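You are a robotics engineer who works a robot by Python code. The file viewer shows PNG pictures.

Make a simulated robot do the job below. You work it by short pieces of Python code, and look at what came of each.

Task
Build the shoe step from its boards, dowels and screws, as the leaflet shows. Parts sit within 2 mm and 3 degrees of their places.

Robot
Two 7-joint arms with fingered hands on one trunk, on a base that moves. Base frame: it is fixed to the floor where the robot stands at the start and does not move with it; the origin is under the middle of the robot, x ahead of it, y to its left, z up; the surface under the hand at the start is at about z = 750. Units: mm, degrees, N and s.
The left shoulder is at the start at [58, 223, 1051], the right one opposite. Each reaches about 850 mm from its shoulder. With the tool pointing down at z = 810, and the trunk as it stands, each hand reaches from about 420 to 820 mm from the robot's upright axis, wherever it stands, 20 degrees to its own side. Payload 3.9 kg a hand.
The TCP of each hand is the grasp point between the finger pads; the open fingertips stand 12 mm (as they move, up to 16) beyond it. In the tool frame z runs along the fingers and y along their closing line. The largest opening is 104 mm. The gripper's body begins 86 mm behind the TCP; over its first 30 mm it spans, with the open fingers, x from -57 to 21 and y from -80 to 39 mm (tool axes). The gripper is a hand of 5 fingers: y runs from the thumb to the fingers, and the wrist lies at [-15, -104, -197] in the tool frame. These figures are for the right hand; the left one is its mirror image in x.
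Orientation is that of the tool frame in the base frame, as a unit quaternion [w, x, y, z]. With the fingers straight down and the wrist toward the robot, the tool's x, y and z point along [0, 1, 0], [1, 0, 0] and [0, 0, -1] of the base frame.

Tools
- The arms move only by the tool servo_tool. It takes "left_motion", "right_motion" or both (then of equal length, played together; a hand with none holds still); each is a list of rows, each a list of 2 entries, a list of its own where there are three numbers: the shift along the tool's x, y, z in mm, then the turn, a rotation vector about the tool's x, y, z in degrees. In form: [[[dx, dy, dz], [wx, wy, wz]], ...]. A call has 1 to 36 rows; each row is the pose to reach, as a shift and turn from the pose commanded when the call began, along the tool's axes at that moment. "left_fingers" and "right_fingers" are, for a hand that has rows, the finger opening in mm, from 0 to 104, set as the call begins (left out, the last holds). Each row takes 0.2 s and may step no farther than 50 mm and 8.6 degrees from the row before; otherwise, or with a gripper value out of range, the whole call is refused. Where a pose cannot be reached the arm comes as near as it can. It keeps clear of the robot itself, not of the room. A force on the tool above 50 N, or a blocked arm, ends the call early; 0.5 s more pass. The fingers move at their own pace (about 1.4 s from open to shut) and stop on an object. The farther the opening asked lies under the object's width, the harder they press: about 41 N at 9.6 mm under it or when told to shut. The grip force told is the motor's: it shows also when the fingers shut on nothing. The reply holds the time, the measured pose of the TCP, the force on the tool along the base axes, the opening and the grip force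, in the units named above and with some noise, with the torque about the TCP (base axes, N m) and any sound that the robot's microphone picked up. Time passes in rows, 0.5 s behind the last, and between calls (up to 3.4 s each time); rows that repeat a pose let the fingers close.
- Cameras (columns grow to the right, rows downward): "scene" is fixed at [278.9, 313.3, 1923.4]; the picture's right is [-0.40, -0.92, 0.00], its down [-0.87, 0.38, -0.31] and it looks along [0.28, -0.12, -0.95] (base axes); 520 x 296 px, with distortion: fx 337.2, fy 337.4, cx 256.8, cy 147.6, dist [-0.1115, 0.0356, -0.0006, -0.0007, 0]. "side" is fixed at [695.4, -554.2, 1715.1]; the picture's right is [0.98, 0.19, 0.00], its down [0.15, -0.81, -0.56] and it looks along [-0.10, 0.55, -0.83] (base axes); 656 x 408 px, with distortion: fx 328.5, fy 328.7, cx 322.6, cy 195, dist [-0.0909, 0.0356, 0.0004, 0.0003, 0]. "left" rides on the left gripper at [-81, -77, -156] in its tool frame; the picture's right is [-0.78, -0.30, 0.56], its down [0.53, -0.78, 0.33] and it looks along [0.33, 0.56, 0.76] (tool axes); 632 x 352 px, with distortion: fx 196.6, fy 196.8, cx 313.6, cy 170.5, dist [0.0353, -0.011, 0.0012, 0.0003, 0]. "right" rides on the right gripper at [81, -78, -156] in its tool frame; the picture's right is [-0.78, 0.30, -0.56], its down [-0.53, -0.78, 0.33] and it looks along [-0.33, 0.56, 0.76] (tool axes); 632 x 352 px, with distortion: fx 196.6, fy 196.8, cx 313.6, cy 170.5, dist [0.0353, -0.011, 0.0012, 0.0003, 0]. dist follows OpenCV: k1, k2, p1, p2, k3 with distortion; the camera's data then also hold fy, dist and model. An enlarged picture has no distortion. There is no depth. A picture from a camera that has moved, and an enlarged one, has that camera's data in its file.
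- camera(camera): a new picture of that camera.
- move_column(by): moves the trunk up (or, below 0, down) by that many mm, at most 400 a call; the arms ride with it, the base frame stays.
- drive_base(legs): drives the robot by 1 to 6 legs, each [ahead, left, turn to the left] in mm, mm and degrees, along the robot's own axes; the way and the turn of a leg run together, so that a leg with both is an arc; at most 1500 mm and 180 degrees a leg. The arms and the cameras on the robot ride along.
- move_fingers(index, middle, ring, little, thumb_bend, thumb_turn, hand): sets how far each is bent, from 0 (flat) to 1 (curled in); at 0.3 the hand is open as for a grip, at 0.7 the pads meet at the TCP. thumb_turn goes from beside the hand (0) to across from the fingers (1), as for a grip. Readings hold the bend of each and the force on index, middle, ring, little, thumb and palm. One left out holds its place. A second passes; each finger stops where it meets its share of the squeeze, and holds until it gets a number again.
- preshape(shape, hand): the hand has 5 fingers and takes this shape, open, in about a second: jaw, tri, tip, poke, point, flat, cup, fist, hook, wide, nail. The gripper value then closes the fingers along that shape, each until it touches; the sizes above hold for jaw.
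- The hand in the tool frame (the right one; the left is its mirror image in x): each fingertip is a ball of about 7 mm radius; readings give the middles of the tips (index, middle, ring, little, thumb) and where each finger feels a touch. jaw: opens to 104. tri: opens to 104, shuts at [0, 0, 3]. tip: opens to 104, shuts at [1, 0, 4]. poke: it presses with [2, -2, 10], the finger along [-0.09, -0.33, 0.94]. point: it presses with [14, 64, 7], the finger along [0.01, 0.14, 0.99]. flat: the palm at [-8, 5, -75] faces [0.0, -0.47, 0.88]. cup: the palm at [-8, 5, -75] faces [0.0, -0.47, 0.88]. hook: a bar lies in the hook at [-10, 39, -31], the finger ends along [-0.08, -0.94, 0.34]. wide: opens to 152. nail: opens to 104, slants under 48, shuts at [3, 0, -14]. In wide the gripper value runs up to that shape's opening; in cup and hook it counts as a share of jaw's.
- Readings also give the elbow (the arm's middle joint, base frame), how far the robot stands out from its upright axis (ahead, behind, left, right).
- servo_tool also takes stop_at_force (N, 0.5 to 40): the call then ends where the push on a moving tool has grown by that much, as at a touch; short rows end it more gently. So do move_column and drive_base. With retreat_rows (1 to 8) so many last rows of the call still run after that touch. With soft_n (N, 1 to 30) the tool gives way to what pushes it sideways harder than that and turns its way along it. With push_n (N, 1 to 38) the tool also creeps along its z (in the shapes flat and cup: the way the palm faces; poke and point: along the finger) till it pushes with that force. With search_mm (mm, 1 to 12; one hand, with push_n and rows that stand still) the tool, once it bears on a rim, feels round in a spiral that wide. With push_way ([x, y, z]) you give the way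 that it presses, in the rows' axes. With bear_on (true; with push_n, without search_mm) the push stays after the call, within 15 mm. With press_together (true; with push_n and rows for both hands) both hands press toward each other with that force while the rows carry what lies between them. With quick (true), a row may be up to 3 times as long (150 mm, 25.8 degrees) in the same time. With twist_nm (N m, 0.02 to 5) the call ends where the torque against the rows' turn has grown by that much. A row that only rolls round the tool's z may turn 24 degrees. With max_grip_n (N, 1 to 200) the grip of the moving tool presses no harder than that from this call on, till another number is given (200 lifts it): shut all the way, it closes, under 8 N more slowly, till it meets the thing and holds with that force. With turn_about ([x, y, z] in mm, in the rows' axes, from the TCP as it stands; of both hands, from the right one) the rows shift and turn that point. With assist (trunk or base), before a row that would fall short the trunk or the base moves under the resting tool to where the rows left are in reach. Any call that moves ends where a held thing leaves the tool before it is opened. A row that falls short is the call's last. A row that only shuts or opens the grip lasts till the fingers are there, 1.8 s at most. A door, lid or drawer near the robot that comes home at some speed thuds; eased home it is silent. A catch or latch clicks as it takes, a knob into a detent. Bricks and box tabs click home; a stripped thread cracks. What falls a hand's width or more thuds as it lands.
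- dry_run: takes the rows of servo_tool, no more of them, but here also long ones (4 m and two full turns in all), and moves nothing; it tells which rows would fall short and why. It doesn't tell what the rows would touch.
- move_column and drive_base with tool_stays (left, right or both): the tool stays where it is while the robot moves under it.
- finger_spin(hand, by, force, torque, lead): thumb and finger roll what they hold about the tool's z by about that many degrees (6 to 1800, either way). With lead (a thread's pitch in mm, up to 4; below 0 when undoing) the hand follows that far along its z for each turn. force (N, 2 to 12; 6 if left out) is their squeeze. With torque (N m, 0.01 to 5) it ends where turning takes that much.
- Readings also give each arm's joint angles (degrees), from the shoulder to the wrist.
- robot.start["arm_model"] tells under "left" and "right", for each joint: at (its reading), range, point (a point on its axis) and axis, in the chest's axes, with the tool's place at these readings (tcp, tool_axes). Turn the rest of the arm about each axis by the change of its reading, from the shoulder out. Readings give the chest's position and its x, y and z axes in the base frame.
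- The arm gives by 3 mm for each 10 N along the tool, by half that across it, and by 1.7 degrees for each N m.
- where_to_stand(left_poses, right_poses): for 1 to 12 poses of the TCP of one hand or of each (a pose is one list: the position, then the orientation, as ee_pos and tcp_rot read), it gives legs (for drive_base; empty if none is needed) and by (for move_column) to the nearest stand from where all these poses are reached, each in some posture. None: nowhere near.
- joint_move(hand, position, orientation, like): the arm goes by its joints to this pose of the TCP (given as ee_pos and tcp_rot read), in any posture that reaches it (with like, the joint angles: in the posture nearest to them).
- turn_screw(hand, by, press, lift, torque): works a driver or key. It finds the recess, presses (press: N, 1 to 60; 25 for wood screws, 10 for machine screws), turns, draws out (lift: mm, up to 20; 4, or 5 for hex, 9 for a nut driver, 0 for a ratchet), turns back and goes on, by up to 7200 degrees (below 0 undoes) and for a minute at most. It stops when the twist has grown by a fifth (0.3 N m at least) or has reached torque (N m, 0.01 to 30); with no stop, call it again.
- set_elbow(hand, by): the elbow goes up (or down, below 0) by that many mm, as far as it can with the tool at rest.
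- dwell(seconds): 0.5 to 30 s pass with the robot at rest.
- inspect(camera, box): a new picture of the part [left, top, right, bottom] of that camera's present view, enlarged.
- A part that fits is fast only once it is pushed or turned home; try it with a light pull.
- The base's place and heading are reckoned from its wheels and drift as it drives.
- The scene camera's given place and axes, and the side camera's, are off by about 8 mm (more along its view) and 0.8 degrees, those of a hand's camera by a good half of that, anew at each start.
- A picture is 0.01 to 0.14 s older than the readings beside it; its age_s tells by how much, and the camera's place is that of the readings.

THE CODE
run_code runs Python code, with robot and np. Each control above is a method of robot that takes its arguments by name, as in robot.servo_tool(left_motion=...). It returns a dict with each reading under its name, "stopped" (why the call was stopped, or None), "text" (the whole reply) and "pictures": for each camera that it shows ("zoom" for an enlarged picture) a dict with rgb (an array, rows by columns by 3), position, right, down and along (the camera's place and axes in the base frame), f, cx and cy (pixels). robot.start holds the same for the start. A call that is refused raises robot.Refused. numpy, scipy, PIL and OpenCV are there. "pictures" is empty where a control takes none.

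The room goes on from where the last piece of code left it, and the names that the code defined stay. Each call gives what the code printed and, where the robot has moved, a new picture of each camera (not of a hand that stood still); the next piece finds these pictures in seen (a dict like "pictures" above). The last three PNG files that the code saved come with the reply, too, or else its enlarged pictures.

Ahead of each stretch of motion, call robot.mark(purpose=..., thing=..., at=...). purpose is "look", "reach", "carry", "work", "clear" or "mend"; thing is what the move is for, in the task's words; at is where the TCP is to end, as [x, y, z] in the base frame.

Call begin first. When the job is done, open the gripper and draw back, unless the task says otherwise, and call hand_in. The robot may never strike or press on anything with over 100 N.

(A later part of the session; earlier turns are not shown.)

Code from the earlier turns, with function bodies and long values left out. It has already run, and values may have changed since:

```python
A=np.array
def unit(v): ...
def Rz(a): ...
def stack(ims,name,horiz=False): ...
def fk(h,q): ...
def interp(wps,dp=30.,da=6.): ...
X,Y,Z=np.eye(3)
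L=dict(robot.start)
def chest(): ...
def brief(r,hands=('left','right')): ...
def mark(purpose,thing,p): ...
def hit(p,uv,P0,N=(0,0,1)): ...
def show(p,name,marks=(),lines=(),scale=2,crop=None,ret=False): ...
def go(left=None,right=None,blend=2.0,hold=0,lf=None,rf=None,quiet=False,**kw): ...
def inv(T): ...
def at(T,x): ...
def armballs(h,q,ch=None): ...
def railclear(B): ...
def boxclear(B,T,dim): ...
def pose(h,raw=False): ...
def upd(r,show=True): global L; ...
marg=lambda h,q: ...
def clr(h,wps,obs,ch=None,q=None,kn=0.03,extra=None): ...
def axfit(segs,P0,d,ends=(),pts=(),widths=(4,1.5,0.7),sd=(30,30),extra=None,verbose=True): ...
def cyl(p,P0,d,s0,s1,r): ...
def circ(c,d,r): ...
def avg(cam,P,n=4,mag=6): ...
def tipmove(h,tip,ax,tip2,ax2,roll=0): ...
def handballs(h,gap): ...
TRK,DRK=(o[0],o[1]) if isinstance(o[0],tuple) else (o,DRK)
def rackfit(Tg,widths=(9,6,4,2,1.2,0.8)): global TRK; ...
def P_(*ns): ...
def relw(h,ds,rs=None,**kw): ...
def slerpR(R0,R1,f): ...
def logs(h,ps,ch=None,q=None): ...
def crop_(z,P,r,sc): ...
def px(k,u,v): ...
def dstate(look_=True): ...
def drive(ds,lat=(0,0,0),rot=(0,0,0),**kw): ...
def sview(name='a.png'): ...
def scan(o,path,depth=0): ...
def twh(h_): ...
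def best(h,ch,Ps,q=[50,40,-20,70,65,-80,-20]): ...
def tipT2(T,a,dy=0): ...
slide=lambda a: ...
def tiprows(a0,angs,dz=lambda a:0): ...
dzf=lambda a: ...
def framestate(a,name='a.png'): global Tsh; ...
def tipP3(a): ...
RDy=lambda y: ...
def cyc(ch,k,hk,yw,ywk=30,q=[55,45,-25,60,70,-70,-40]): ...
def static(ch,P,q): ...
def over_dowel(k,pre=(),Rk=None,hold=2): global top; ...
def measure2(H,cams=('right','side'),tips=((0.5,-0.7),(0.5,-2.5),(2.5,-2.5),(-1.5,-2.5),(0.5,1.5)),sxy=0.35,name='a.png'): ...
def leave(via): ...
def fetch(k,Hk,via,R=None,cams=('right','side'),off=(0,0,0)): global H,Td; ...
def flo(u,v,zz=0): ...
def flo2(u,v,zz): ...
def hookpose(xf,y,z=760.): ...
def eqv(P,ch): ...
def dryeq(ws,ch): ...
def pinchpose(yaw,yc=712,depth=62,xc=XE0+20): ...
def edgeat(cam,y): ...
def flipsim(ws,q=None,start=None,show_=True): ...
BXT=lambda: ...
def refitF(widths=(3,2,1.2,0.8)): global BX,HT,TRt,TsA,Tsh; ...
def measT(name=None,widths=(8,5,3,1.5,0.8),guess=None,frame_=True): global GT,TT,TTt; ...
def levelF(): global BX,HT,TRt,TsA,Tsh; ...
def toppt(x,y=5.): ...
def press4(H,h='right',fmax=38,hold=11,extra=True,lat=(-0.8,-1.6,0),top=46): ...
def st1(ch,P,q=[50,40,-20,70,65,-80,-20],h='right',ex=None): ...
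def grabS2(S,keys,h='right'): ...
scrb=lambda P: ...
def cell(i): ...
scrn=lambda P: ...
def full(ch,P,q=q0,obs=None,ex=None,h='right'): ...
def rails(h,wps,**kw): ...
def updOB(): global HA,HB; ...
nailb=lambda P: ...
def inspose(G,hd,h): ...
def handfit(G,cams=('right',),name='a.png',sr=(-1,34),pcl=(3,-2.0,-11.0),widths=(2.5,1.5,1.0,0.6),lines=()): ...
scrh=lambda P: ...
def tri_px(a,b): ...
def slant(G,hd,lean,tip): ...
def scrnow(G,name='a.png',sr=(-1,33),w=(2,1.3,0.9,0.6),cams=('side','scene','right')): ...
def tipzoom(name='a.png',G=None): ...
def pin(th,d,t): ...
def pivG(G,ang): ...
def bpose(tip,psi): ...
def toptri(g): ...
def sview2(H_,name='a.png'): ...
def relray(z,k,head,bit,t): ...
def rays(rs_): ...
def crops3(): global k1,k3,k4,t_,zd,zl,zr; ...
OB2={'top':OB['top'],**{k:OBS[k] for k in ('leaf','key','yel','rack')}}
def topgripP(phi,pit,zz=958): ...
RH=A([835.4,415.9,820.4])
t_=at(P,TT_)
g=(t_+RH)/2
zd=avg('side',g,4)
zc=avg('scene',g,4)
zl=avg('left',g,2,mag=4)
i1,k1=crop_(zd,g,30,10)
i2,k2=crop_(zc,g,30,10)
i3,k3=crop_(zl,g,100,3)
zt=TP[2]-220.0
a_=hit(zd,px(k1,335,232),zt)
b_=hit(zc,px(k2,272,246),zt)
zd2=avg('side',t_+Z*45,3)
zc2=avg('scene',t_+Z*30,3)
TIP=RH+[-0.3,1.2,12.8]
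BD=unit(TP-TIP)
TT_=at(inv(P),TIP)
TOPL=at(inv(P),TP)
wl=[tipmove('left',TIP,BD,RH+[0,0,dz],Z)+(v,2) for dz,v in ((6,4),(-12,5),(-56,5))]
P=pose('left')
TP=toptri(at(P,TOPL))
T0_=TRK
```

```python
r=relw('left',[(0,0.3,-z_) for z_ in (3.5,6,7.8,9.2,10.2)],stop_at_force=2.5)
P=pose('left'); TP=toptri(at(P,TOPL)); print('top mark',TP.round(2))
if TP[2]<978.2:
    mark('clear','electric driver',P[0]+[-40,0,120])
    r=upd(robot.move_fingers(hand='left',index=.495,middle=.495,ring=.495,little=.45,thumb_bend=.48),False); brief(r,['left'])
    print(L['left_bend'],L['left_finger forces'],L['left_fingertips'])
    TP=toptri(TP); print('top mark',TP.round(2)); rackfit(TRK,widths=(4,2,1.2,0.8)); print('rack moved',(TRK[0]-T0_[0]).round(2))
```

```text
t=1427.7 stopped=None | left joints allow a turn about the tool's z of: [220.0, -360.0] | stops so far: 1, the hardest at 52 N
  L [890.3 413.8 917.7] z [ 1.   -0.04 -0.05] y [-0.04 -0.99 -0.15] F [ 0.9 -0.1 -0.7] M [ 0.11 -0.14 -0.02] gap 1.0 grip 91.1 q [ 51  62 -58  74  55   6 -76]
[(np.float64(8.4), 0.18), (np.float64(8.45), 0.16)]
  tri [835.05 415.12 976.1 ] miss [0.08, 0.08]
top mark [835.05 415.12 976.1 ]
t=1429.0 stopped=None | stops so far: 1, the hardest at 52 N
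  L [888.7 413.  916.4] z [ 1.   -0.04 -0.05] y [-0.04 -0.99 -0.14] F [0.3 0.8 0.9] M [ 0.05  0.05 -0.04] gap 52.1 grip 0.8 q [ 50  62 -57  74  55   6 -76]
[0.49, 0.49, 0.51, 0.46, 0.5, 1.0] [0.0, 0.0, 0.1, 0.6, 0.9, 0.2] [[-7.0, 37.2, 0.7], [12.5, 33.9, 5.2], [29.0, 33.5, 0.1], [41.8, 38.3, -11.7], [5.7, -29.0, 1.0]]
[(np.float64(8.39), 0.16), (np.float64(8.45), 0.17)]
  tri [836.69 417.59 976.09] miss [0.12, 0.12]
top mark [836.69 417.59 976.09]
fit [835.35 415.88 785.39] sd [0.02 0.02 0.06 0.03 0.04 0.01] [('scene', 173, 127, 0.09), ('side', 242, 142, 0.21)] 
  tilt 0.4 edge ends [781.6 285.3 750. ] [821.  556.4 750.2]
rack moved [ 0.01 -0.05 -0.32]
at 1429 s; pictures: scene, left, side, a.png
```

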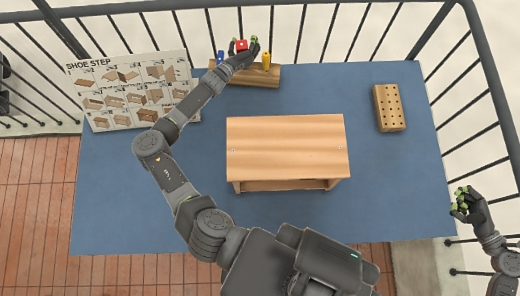

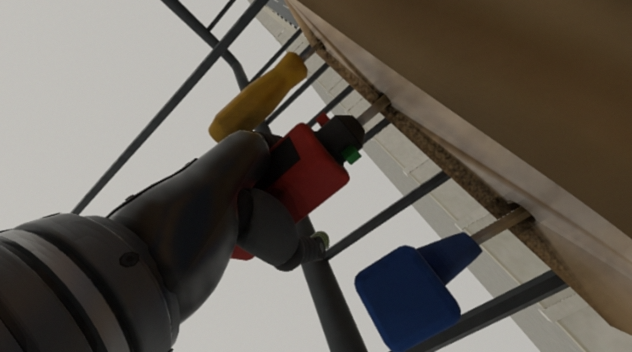

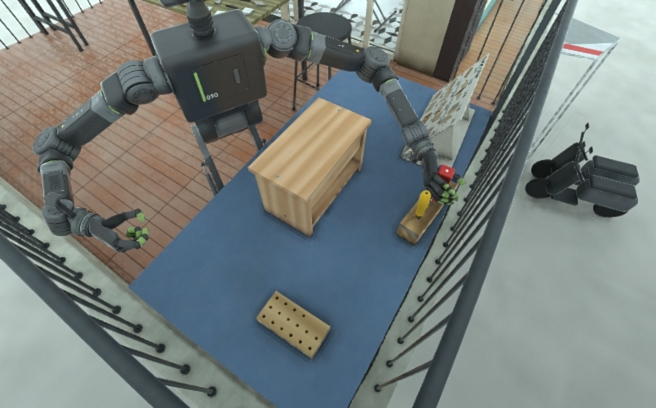

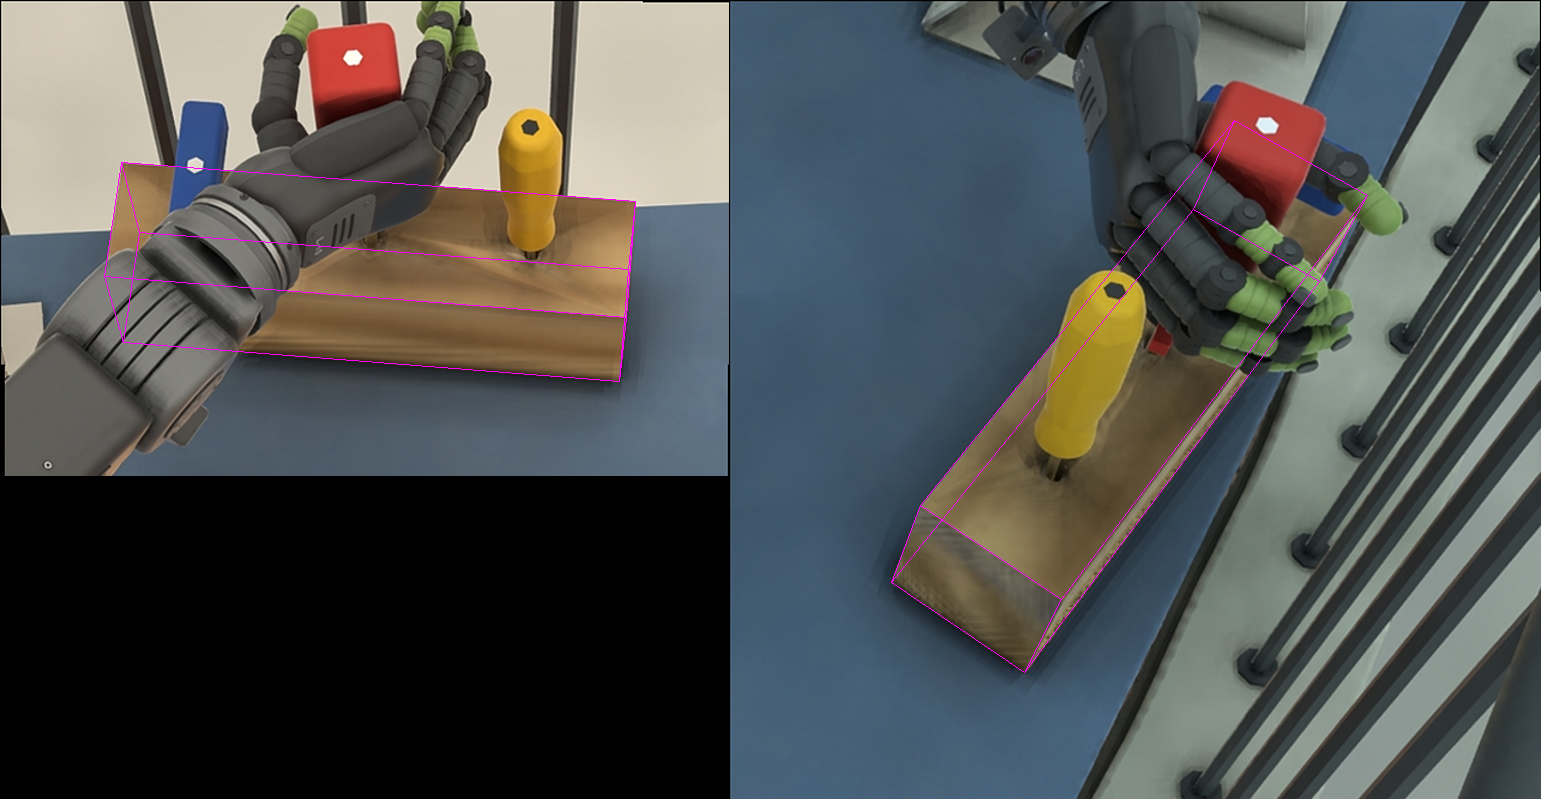

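```python
P_('relw','rel','go','toptri','topgripP','clr','logs','dry','mark','brief','handballs','rackfit')
print(pose('left'))
```

```text
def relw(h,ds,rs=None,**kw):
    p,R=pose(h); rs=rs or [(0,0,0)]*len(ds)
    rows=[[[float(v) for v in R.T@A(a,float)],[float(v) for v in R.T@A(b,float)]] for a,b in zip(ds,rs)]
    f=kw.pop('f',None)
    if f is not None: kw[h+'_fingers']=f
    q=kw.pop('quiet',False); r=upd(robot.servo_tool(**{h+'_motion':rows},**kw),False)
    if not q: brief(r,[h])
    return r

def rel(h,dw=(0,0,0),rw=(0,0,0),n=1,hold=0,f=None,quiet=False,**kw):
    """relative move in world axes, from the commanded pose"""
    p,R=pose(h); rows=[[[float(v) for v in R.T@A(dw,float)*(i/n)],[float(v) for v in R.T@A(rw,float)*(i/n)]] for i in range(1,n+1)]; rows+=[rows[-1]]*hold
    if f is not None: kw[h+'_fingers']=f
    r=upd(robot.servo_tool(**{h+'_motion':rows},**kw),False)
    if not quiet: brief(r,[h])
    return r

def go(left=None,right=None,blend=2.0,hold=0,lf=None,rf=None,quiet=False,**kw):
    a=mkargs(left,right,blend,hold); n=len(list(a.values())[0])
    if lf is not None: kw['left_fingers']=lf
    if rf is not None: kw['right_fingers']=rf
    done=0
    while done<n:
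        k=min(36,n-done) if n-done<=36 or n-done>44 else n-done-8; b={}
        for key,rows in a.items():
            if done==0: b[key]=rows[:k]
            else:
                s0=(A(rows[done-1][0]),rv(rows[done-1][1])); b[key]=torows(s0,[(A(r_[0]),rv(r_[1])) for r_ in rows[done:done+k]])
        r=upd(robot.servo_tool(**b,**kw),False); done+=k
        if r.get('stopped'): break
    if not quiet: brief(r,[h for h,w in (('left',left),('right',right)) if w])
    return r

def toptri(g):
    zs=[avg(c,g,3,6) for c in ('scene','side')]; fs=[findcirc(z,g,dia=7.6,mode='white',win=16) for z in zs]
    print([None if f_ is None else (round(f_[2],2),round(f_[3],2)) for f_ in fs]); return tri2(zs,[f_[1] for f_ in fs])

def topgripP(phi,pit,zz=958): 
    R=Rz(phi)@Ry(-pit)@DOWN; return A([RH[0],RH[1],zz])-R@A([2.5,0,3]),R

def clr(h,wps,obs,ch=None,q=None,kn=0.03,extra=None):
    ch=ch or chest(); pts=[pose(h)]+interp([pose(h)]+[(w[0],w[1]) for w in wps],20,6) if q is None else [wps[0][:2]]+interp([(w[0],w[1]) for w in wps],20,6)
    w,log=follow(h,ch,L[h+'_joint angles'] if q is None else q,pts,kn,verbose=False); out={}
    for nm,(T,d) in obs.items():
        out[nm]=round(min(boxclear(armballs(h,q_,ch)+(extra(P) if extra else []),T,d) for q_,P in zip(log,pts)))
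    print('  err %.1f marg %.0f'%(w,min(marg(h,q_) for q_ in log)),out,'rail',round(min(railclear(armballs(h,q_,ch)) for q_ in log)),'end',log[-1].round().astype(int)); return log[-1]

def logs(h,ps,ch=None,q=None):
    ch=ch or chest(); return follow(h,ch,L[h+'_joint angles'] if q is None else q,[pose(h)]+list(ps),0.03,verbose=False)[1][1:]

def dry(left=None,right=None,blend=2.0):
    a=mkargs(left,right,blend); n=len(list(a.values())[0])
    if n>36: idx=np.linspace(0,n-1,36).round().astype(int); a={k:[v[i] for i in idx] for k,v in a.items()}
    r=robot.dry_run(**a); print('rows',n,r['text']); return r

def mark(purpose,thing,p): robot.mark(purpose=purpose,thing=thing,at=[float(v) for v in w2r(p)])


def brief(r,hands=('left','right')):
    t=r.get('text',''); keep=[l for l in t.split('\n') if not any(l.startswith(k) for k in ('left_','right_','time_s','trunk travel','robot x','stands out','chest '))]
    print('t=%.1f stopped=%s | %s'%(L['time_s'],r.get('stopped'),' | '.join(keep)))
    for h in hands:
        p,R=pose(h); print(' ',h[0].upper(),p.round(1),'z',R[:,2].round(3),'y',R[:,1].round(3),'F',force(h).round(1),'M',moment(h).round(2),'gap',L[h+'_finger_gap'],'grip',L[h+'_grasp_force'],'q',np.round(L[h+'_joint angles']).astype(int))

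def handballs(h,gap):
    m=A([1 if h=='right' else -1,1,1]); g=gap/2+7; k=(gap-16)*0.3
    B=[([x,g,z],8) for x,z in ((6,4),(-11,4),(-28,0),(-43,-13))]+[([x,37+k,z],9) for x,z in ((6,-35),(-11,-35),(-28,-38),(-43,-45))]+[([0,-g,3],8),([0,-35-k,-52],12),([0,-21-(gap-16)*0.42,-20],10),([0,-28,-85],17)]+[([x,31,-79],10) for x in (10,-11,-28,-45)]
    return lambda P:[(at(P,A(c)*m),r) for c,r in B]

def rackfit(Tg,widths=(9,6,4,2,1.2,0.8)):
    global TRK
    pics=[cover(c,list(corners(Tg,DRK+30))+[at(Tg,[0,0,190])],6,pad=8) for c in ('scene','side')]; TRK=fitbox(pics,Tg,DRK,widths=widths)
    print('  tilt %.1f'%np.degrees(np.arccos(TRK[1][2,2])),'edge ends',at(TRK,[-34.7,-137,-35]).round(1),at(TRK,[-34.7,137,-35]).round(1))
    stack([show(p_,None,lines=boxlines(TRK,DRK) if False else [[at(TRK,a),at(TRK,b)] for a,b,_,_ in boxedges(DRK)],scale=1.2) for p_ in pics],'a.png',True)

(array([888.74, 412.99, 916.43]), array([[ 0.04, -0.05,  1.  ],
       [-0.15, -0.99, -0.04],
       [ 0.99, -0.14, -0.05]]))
at 1429 s; pictures: none, as the robot has not moved
```

```python
P_('avg','show','stack','cover','at')
g=A([850,415,900.])
zs=[avg(c,g,2,4) for c in ('scene','side')]
stack([show(z,None,scale=1.2) for z in zs],'a.png',True)
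r=robot.camera(camera='left'); 
from PIL import Image
Image.fromarray(r['pictures']['left']['rgb']).resize((1264,704)).save('b.png')
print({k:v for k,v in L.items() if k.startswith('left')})
```

```text
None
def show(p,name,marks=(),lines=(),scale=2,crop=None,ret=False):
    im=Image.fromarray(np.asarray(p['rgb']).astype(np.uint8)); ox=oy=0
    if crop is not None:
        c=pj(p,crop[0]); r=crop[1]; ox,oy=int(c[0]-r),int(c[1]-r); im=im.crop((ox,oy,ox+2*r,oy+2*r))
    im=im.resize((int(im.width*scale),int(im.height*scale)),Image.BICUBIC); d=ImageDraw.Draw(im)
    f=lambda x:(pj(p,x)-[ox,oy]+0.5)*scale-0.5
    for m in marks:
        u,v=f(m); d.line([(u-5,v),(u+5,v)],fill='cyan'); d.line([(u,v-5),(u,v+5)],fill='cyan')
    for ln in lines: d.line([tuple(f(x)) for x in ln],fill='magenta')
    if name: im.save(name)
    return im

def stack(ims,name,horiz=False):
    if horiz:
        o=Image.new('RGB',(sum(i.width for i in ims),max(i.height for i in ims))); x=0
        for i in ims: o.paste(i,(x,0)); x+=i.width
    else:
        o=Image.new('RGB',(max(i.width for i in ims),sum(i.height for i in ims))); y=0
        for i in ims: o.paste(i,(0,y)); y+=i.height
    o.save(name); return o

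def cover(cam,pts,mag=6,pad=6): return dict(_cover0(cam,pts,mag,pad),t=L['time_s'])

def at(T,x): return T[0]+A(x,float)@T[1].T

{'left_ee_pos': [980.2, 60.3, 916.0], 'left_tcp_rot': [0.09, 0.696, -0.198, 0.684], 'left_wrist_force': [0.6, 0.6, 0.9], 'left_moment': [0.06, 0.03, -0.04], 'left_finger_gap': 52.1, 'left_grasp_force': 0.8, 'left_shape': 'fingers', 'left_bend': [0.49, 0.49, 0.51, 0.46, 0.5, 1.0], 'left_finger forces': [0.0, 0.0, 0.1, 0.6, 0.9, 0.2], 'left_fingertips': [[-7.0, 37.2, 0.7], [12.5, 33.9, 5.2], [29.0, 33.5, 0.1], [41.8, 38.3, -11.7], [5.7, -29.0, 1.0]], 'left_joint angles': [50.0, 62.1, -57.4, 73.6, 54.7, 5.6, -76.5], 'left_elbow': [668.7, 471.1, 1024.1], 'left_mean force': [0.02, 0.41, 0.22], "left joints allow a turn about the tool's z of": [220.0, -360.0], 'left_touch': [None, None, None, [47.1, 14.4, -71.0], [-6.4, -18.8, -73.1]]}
at 1429 s; pictures: a.png, b.png
```

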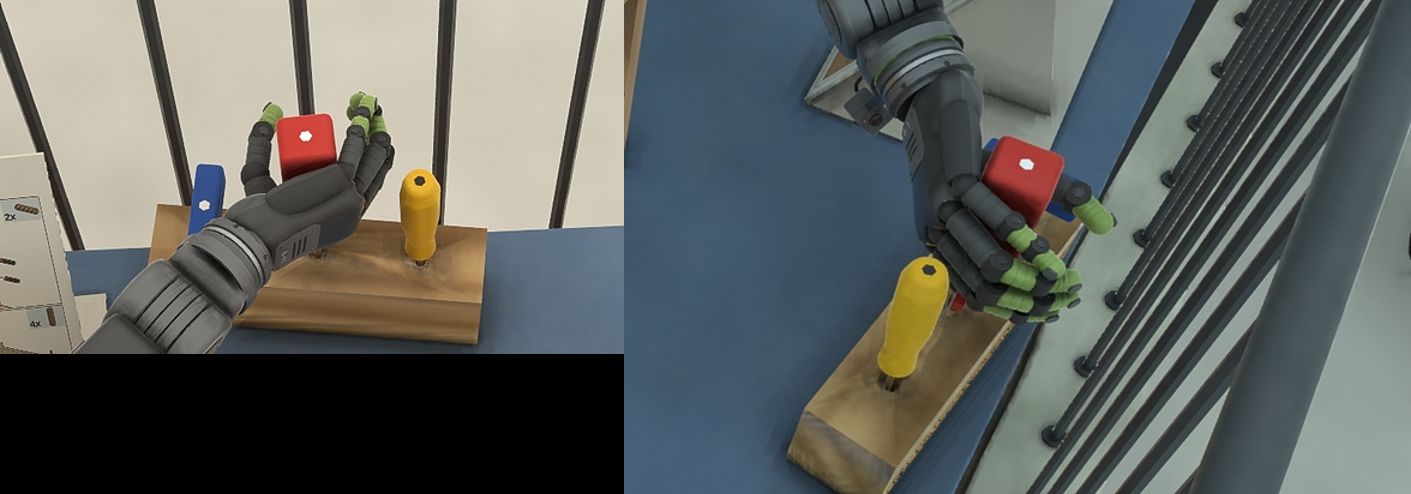

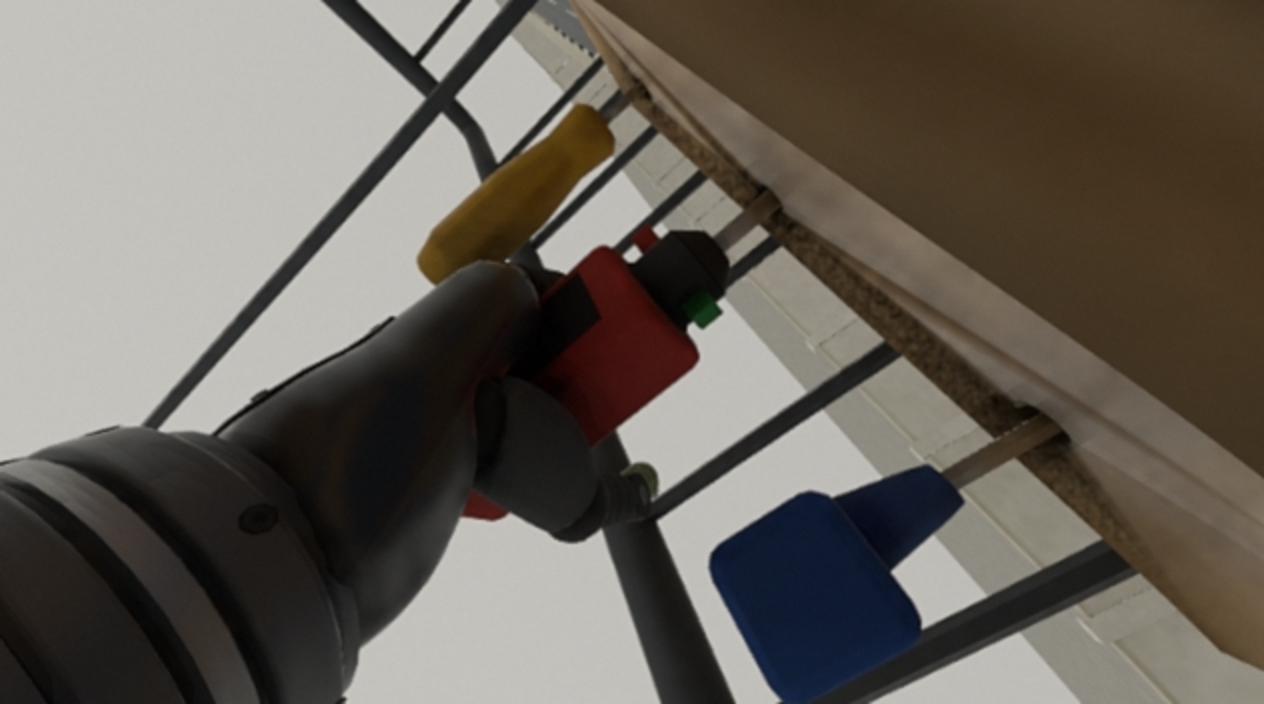

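```python
p,R=pose('left')
ds=[(-3,0,0),(-6,0,0),(-9,0,1),(-11,0,5),(-13,0,12),(-15,0,22),(-17,0,34),(-19,0,48),(-21,0,62),(-23,0,76),(-25,0,90),(-27,0,104)]
wps=[(p+A(d),R) for d in ds]
clr('left',wps,OB2)
mark('clear','driver',p+A(ds[-1]))
r=relw('left',ds,stop_at_force=2.0)
print(L['left_finger forces'],L['left_touch'])
rackfit(TRK,widths=(4,2,1.2,0.8)); print(TRK[0].round(1))
```

```text
err 0.0 marg 54 {'top': 61, 'leaf': 38, 'key': 26, 'yel': 4, 'rack': 54} rail 76 end [ 45  68 -39  90  54 -12 -76]
t=1430.3 stopped=stopped in row 4 (left hand): the held thing left the tool; the commanded pose is now the measured one | left joints allow a turn about the tool's z of: [220.0, -360.0] | stops so far: 1, the hardest at 52 N | stopped in row 4 (left hand): the held thing left the tool; the commanded pose is now the measured one
  L [882.8 414.1 916.8] z [ 1.   -0.04 -0.05] y [-0.04 -0.99 -0.15] F [-0.6 -0.2 -0.2] M [-0.05 -0.02  0.03] gap 54.6 grip 0.1 q [ 46  62 -52  76  55   4 -79]
Traceback (most recent call last):
  File "code592", line 7, in <module>
    print(L['left_finger forces'],L['left_touch'])
                                  ~^^^^^^^^^^^^^^
KeyError: 'left_touch'
at 1430 s; pictures: scene, left, side
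```

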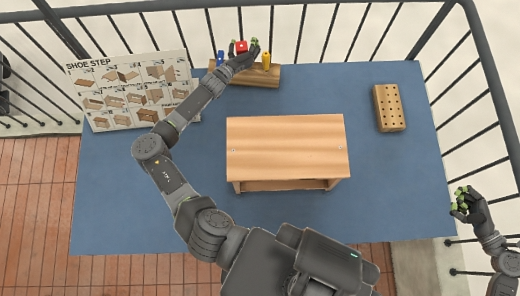

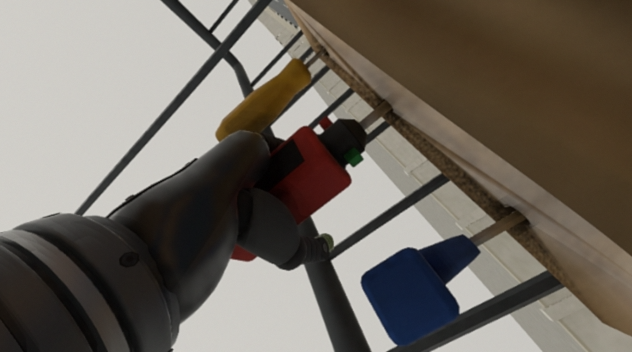

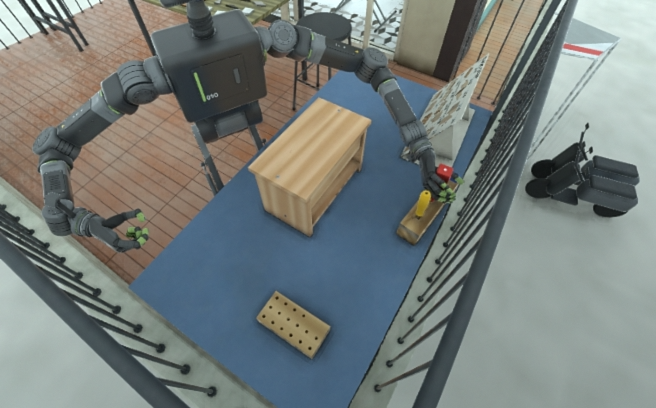

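```python
p,R=pose('left')
ds=[(-3,0,2),(-5,0,8),(-7,0,18),(-9,0,30),(-11,0,44),(-13,0,58),(-15,0,72),(-17,0,86),(-19,0,100)]
mark('clear','driver',p+A(ds[-1]))
r=relw('left',ds,stop_at_force=2.0)
print(L['left_finger forces'],L.get('left_touch'))
rackfit(TRK,widths=(4,2,1.2,0.8)); print(TRK[0].round(1))
```

```text
t=1435.7 stopped=None | left joints allow a turn about the tool's z of: [210.0, -360.0] | stops so far: 1, the hardest at 52 N
  L [ 864.8  413.1 1015.7] z [ 1.   -0.04 -0.05] y [-0.04 -0.99 -0.14] F [-0.8  0.9  0.6] M [-0.03  0.04  0.  ] gap 55.7 grip 0.1 q [ 45  68 -40  89  55 -11 -77]
[0.0, 0.0, 0.0, 0.0, 0.0, 0.0] None
fit [835.32 415.92 785.47] sd [0.02 0.02 0.05 0.03 0.03 0.01] [('scene', 176, 121, 0.08), ('side', 276, 161, 0.22)] 
  tilt 0.5 edge ends [781.7 285.3 750. ] [820.9 556.5 750.3]
[835.3 415.9 785.5]
at 1436 s; pictures: scene, left, side, a.png
```

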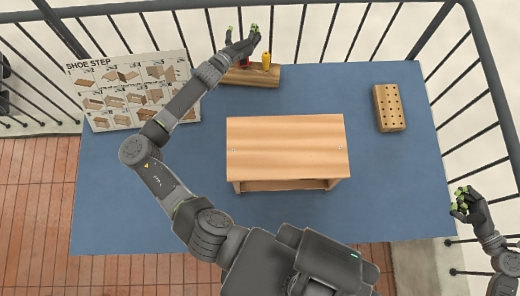

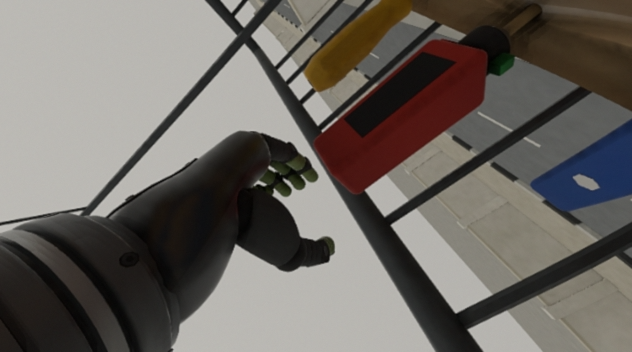

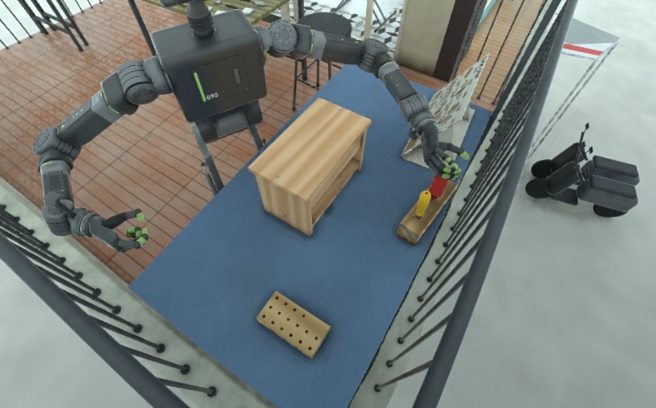

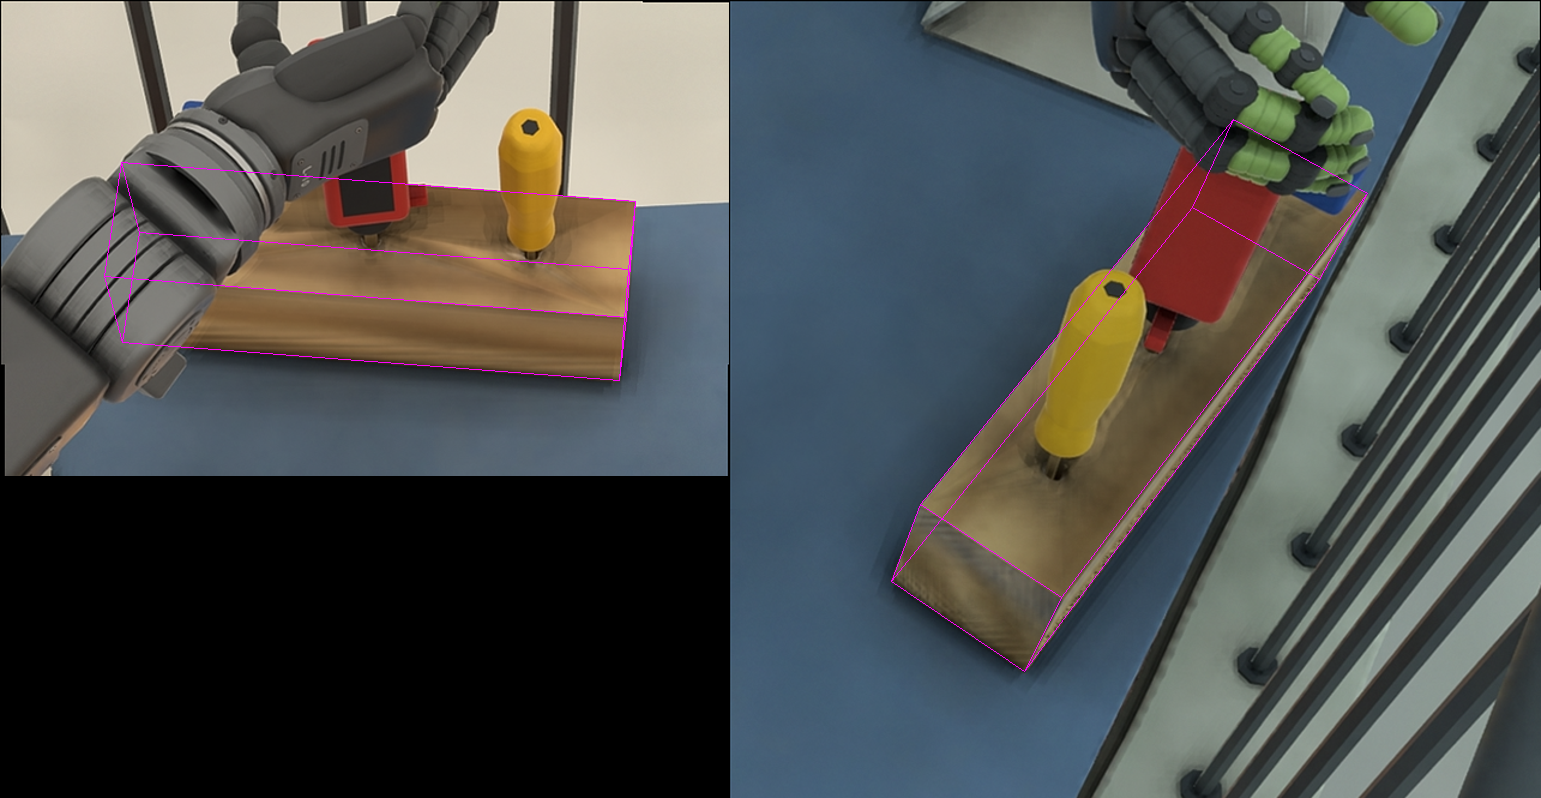

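```python
P_('slerpR','interp','plan')
p,R=pose('left')
hb=handballs('left',72)
DRV=((A([836.2,417,916]),Rz(3)),A([38,38,122]))
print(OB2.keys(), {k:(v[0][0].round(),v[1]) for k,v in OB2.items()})
obs=dict(OB2,drv=DRV)
for phi in (3,):
    pg,Rg=topgripP(phi,8)
    wps=[(p+A([-8,0,25]),slerpR(R,Rg,0.15)),(A([845,415,1050]),slerpR(R,Rg,0.6)),(pg+A([0,0,60]),Rg)]
    q=clr('left',wps,obs,extra=hb)
    q2=clr('left',[wps[-1],(pg,Rg)],obs,q=q,extra=hb)
    q3=clr('left',[(pg,Rg)]+[topgripP(a,8) for a in (-20,-40,-60,-80,-87)],OB2,q=q2,extra=hb)
    print(logs('left',interp([pose('left')]+wps,40,12)).__class__)
    for q_ in logs('left',interp([pose('left')]+wps,40,12)): print(q_.round().astype(int))
```

```text
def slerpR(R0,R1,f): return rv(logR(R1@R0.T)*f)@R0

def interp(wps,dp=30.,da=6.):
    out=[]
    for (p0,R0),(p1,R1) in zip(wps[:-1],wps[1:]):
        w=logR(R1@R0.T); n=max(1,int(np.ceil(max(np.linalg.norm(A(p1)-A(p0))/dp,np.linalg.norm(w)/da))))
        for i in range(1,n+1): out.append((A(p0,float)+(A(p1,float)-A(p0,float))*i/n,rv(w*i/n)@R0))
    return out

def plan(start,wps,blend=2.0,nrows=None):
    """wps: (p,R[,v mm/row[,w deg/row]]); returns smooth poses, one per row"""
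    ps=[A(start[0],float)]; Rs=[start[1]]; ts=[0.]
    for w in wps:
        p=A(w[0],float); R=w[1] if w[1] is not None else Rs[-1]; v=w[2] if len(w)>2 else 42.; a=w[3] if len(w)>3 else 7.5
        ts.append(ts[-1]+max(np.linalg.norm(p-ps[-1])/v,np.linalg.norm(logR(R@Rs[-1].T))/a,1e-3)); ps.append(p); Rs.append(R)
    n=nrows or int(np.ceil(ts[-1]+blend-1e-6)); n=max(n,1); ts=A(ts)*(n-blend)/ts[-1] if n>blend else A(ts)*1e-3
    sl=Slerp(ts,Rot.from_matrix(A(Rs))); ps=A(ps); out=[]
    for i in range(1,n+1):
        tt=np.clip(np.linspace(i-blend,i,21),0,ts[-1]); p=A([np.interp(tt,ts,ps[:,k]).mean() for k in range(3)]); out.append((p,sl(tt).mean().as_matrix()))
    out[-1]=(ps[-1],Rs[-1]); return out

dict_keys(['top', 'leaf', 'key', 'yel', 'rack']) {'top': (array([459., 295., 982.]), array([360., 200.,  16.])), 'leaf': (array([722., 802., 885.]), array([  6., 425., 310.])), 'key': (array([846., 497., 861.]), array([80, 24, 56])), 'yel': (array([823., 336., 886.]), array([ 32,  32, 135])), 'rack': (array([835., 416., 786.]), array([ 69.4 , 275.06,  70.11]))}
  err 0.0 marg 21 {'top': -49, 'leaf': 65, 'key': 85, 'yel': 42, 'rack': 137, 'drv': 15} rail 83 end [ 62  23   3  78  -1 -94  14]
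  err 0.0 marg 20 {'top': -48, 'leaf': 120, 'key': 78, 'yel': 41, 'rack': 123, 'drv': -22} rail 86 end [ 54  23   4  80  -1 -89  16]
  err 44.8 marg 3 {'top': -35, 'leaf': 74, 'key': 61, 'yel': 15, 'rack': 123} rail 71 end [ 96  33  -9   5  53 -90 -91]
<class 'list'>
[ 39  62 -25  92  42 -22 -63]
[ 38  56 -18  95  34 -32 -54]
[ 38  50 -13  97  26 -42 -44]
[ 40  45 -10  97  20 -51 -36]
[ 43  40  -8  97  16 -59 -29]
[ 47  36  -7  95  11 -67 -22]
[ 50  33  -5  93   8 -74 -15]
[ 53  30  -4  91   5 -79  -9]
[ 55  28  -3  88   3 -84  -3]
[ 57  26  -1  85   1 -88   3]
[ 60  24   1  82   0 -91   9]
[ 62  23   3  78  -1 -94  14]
at 1436 s; pictures: none, as the robot has not moved
```

```python
import types
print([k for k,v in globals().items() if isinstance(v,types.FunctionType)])
P_('follow','armballs','marg','chest')
print(robot.start['arm_model']['left'])
print(chest())
```

```text
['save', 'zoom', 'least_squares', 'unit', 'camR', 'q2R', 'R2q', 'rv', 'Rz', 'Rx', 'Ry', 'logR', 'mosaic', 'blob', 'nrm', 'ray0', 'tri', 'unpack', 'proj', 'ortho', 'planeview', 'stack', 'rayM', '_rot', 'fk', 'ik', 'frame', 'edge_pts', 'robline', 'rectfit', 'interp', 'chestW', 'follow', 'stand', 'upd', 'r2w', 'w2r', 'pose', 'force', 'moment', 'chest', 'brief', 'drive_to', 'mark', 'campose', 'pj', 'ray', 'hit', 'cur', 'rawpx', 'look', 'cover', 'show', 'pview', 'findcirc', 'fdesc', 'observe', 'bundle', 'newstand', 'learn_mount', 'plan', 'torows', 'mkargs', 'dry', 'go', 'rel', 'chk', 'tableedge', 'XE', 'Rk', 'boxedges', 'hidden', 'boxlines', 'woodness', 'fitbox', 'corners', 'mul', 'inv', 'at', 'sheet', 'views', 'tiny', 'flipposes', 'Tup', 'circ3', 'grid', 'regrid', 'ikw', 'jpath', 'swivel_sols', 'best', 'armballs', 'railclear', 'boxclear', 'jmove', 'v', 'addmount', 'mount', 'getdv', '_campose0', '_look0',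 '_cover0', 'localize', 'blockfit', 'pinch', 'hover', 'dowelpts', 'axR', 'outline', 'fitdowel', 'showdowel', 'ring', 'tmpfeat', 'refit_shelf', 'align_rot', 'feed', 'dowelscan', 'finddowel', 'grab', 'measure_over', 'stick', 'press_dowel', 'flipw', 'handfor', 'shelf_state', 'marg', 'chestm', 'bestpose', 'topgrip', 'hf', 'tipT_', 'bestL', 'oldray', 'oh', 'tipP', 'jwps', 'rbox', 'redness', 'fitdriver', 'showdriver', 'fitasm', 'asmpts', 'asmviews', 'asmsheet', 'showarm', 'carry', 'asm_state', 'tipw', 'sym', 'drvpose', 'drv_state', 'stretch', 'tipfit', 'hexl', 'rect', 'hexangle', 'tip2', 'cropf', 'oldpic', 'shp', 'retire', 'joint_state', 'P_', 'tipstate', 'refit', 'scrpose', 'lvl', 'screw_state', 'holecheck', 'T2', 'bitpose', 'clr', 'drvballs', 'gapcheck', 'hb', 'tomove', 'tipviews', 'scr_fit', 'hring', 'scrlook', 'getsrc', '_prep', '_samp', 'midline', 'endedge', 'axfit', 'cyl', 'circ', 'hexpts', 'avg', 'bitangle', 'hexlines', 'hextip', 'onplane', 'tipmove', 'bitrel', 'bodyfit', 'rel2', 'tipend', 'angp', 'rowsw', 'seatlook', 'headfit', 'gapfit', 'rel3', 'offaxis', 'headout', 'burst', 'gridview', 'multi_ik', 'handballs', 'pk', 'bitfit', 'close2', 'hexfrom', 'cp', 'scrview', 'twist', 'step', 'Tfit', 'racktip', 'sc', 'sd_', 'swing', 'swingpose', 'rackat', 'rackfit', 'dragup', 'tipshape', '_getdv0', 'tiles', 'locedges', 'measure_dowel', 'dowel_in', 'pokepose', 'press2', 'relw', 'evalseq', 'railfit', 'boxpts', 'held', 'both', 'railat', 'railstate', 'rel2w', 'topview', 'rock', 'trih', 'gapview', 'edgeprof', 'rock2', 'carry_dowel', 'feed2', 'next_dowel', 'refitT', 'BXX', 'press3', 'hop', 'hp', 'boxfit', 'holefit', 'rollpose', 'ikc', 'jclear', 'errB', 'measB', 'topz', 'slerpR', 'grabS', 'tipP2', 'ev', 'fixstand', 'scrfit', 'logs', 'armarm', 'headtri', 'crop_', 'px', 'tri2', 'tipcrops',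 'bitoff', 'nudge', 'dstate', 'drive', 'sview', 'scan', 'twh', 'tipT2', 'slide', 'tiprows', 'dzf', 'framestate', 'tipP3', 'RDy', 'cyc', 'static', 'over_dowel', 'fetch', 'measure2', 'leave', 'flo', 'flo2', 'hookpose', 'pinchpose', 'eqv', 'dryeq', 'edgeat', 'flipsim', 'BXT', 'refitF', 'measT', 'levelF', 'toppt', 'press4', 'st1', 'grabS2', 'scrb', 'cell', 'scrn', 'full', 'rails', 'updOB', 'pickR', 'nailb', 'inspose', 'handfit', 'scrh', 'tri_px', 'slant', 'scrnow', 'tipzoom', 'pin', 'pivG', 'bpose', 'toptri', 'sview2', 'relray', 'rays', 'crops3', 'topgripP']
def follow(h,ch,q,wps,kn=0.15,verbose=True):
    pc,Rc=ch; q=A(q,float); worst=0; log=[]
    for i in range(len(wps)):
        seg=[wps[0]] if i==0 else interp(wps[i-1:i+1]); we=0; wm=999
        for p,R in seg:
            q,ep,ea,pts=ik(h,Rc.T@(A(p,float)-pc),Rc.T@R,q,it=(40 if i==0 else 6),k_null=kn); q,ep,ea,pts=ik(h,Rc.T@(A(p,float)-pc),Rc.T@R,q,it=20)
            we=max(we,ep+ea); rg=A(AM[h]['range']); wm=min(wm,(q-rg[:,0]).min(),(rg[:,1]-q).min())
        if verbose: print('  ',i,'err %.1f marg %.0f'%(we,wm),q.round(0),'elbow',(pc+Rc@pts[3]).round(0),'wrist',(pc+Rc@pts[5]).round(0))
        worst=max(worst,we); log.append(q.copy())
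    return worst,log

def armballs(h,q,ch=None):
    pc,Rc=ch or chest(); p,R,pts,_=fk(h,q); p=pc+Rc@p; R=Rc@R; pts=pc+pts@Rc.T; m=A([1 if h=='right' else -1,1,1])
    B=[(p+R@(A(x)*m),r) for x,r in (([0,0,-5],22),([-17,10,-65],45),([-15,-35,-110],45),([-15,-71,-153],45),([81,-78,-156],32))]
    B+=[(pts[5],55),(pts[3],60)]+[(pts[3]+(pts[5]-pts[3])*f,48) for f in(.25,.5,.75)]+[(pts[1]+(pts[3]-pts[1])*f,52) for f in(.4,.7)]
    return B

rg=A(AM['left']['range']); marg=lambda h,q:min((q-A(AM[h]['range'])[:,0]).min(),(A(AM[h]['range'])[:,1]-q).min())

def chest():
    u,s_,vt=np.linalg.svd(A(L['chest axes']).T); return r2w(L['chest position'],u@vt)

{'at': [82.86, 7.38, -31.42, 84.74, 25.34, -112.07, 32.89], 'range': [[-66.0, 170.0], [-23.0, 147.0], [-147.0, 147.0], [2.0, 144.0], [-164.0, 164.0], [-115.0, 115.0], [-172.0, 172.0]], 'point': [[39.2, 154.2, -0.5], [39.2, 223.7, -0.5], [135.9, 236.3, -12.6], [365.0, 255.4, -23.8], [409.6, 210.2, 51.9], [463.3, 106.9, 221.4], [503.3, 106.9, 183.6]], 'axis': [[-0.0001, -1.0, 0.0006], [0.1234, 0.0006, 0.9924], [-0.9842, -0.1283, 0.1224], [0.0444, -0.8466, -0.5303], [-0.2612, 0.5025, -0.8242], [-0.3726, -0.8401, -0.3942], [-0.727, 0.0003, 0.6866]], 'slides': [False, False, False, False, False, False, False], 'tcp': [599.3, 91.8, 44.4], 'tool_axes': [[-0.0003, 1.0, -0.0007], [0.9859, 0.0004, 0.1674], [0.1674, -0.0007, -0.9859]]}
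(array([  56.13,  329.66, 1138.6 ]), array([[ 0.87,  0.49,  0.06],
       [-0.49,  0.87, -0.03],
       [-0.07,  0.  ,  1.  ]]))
at 1436 s; pictures: none, as the robot has not moved
```

```python
P_('swivel_sols','multi_ik','jpath','jmove','jclear','chestm')
ch=chest(); pc,Rc=ch
def rep(q,ch=None,gap=60):
    ch=ch or chest(); B=armballs('left',q,ch); el=ch[0]+ch[1]@fk('left',q)[2][3]
    return '%s m%.0f elbow %s %s rail %.0f'%(q.round().astype(int),marg('left',q),el.round(),{k:round(boxclear(B,T,d)) for k,(T,d) in OB2.items() if k in('top','leaf')},railclear(B))
print('now',rep(A(L['left_joint angles'])))
```

```text
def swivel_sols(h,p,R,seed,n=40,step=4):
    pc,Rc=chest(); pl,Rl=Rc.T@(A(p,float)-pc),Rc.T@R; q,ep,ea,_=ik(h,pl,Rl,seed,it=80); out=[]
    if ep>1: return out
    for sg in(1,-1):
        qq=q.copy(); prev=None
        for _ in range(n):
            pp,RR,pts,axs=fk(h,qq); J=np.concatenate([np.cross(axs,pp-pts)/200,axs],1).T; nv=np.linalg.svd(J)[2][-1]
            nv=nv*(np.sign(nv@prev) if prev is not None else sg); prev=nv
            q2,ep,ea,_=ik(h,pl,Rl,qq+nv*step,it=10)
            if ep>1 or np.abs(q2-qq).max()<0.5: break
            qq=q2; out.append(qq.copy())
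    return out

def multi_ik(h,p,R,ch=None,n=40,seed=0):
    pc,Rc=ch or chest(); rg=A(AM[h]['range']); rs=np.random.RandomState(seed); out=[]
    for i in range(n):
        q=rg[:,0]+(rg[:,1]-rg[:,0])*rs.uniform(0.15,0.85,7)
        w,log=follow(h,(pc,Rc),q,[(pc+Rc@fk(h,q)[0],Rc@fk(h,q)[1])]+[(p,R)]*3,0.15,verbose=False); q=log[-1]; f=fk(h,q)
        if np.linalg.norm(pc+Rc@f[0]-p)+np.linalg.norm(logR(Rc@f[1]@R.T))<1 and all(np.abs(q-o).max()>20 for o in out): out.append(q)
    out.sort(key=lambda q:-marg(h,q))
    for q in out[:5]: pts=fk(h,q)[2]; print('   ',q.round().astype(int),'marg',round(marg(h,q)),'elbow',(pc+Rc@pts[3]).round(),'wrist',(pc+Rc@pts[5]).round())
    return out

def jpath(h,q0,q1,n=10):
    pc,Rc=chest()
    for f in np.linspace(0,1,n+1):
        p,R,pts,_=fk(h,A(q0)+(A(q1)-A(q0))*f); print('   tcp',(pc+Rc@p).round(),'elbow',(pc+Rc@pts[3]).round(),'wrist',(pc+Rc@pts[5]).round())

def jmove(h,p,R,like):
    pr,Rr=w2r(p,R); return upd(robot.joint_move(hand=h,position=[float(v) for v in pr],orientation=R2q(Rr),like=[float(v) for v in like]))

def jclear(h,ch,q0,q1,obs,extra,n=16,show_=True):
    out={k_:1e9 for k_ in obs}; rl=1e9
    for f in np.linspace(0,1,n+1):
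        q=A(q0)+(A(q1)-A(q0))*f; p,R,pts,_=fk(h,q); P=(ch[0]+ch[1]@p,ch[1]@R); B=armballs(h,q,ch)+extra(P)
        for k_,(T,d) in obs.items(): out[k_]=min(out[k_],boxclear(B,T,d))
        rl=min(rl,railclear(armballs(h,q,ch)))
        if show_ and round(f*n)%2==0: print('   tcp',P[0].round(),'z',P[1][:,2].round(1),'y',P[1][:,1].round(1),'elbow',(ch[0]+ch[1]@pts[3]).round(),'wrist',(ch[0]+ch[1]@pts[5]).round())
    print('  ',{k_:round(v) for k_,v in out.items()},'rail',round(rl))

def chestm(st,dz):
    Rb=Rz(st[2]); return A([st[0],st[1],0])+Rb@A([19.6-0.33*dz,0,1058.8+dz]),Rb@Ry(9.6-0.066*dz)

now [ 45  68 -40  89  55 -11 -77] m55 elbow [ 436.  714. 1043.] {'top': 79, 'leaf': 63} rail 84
at 1436 s; pictures: none, as the robot has not moved
```

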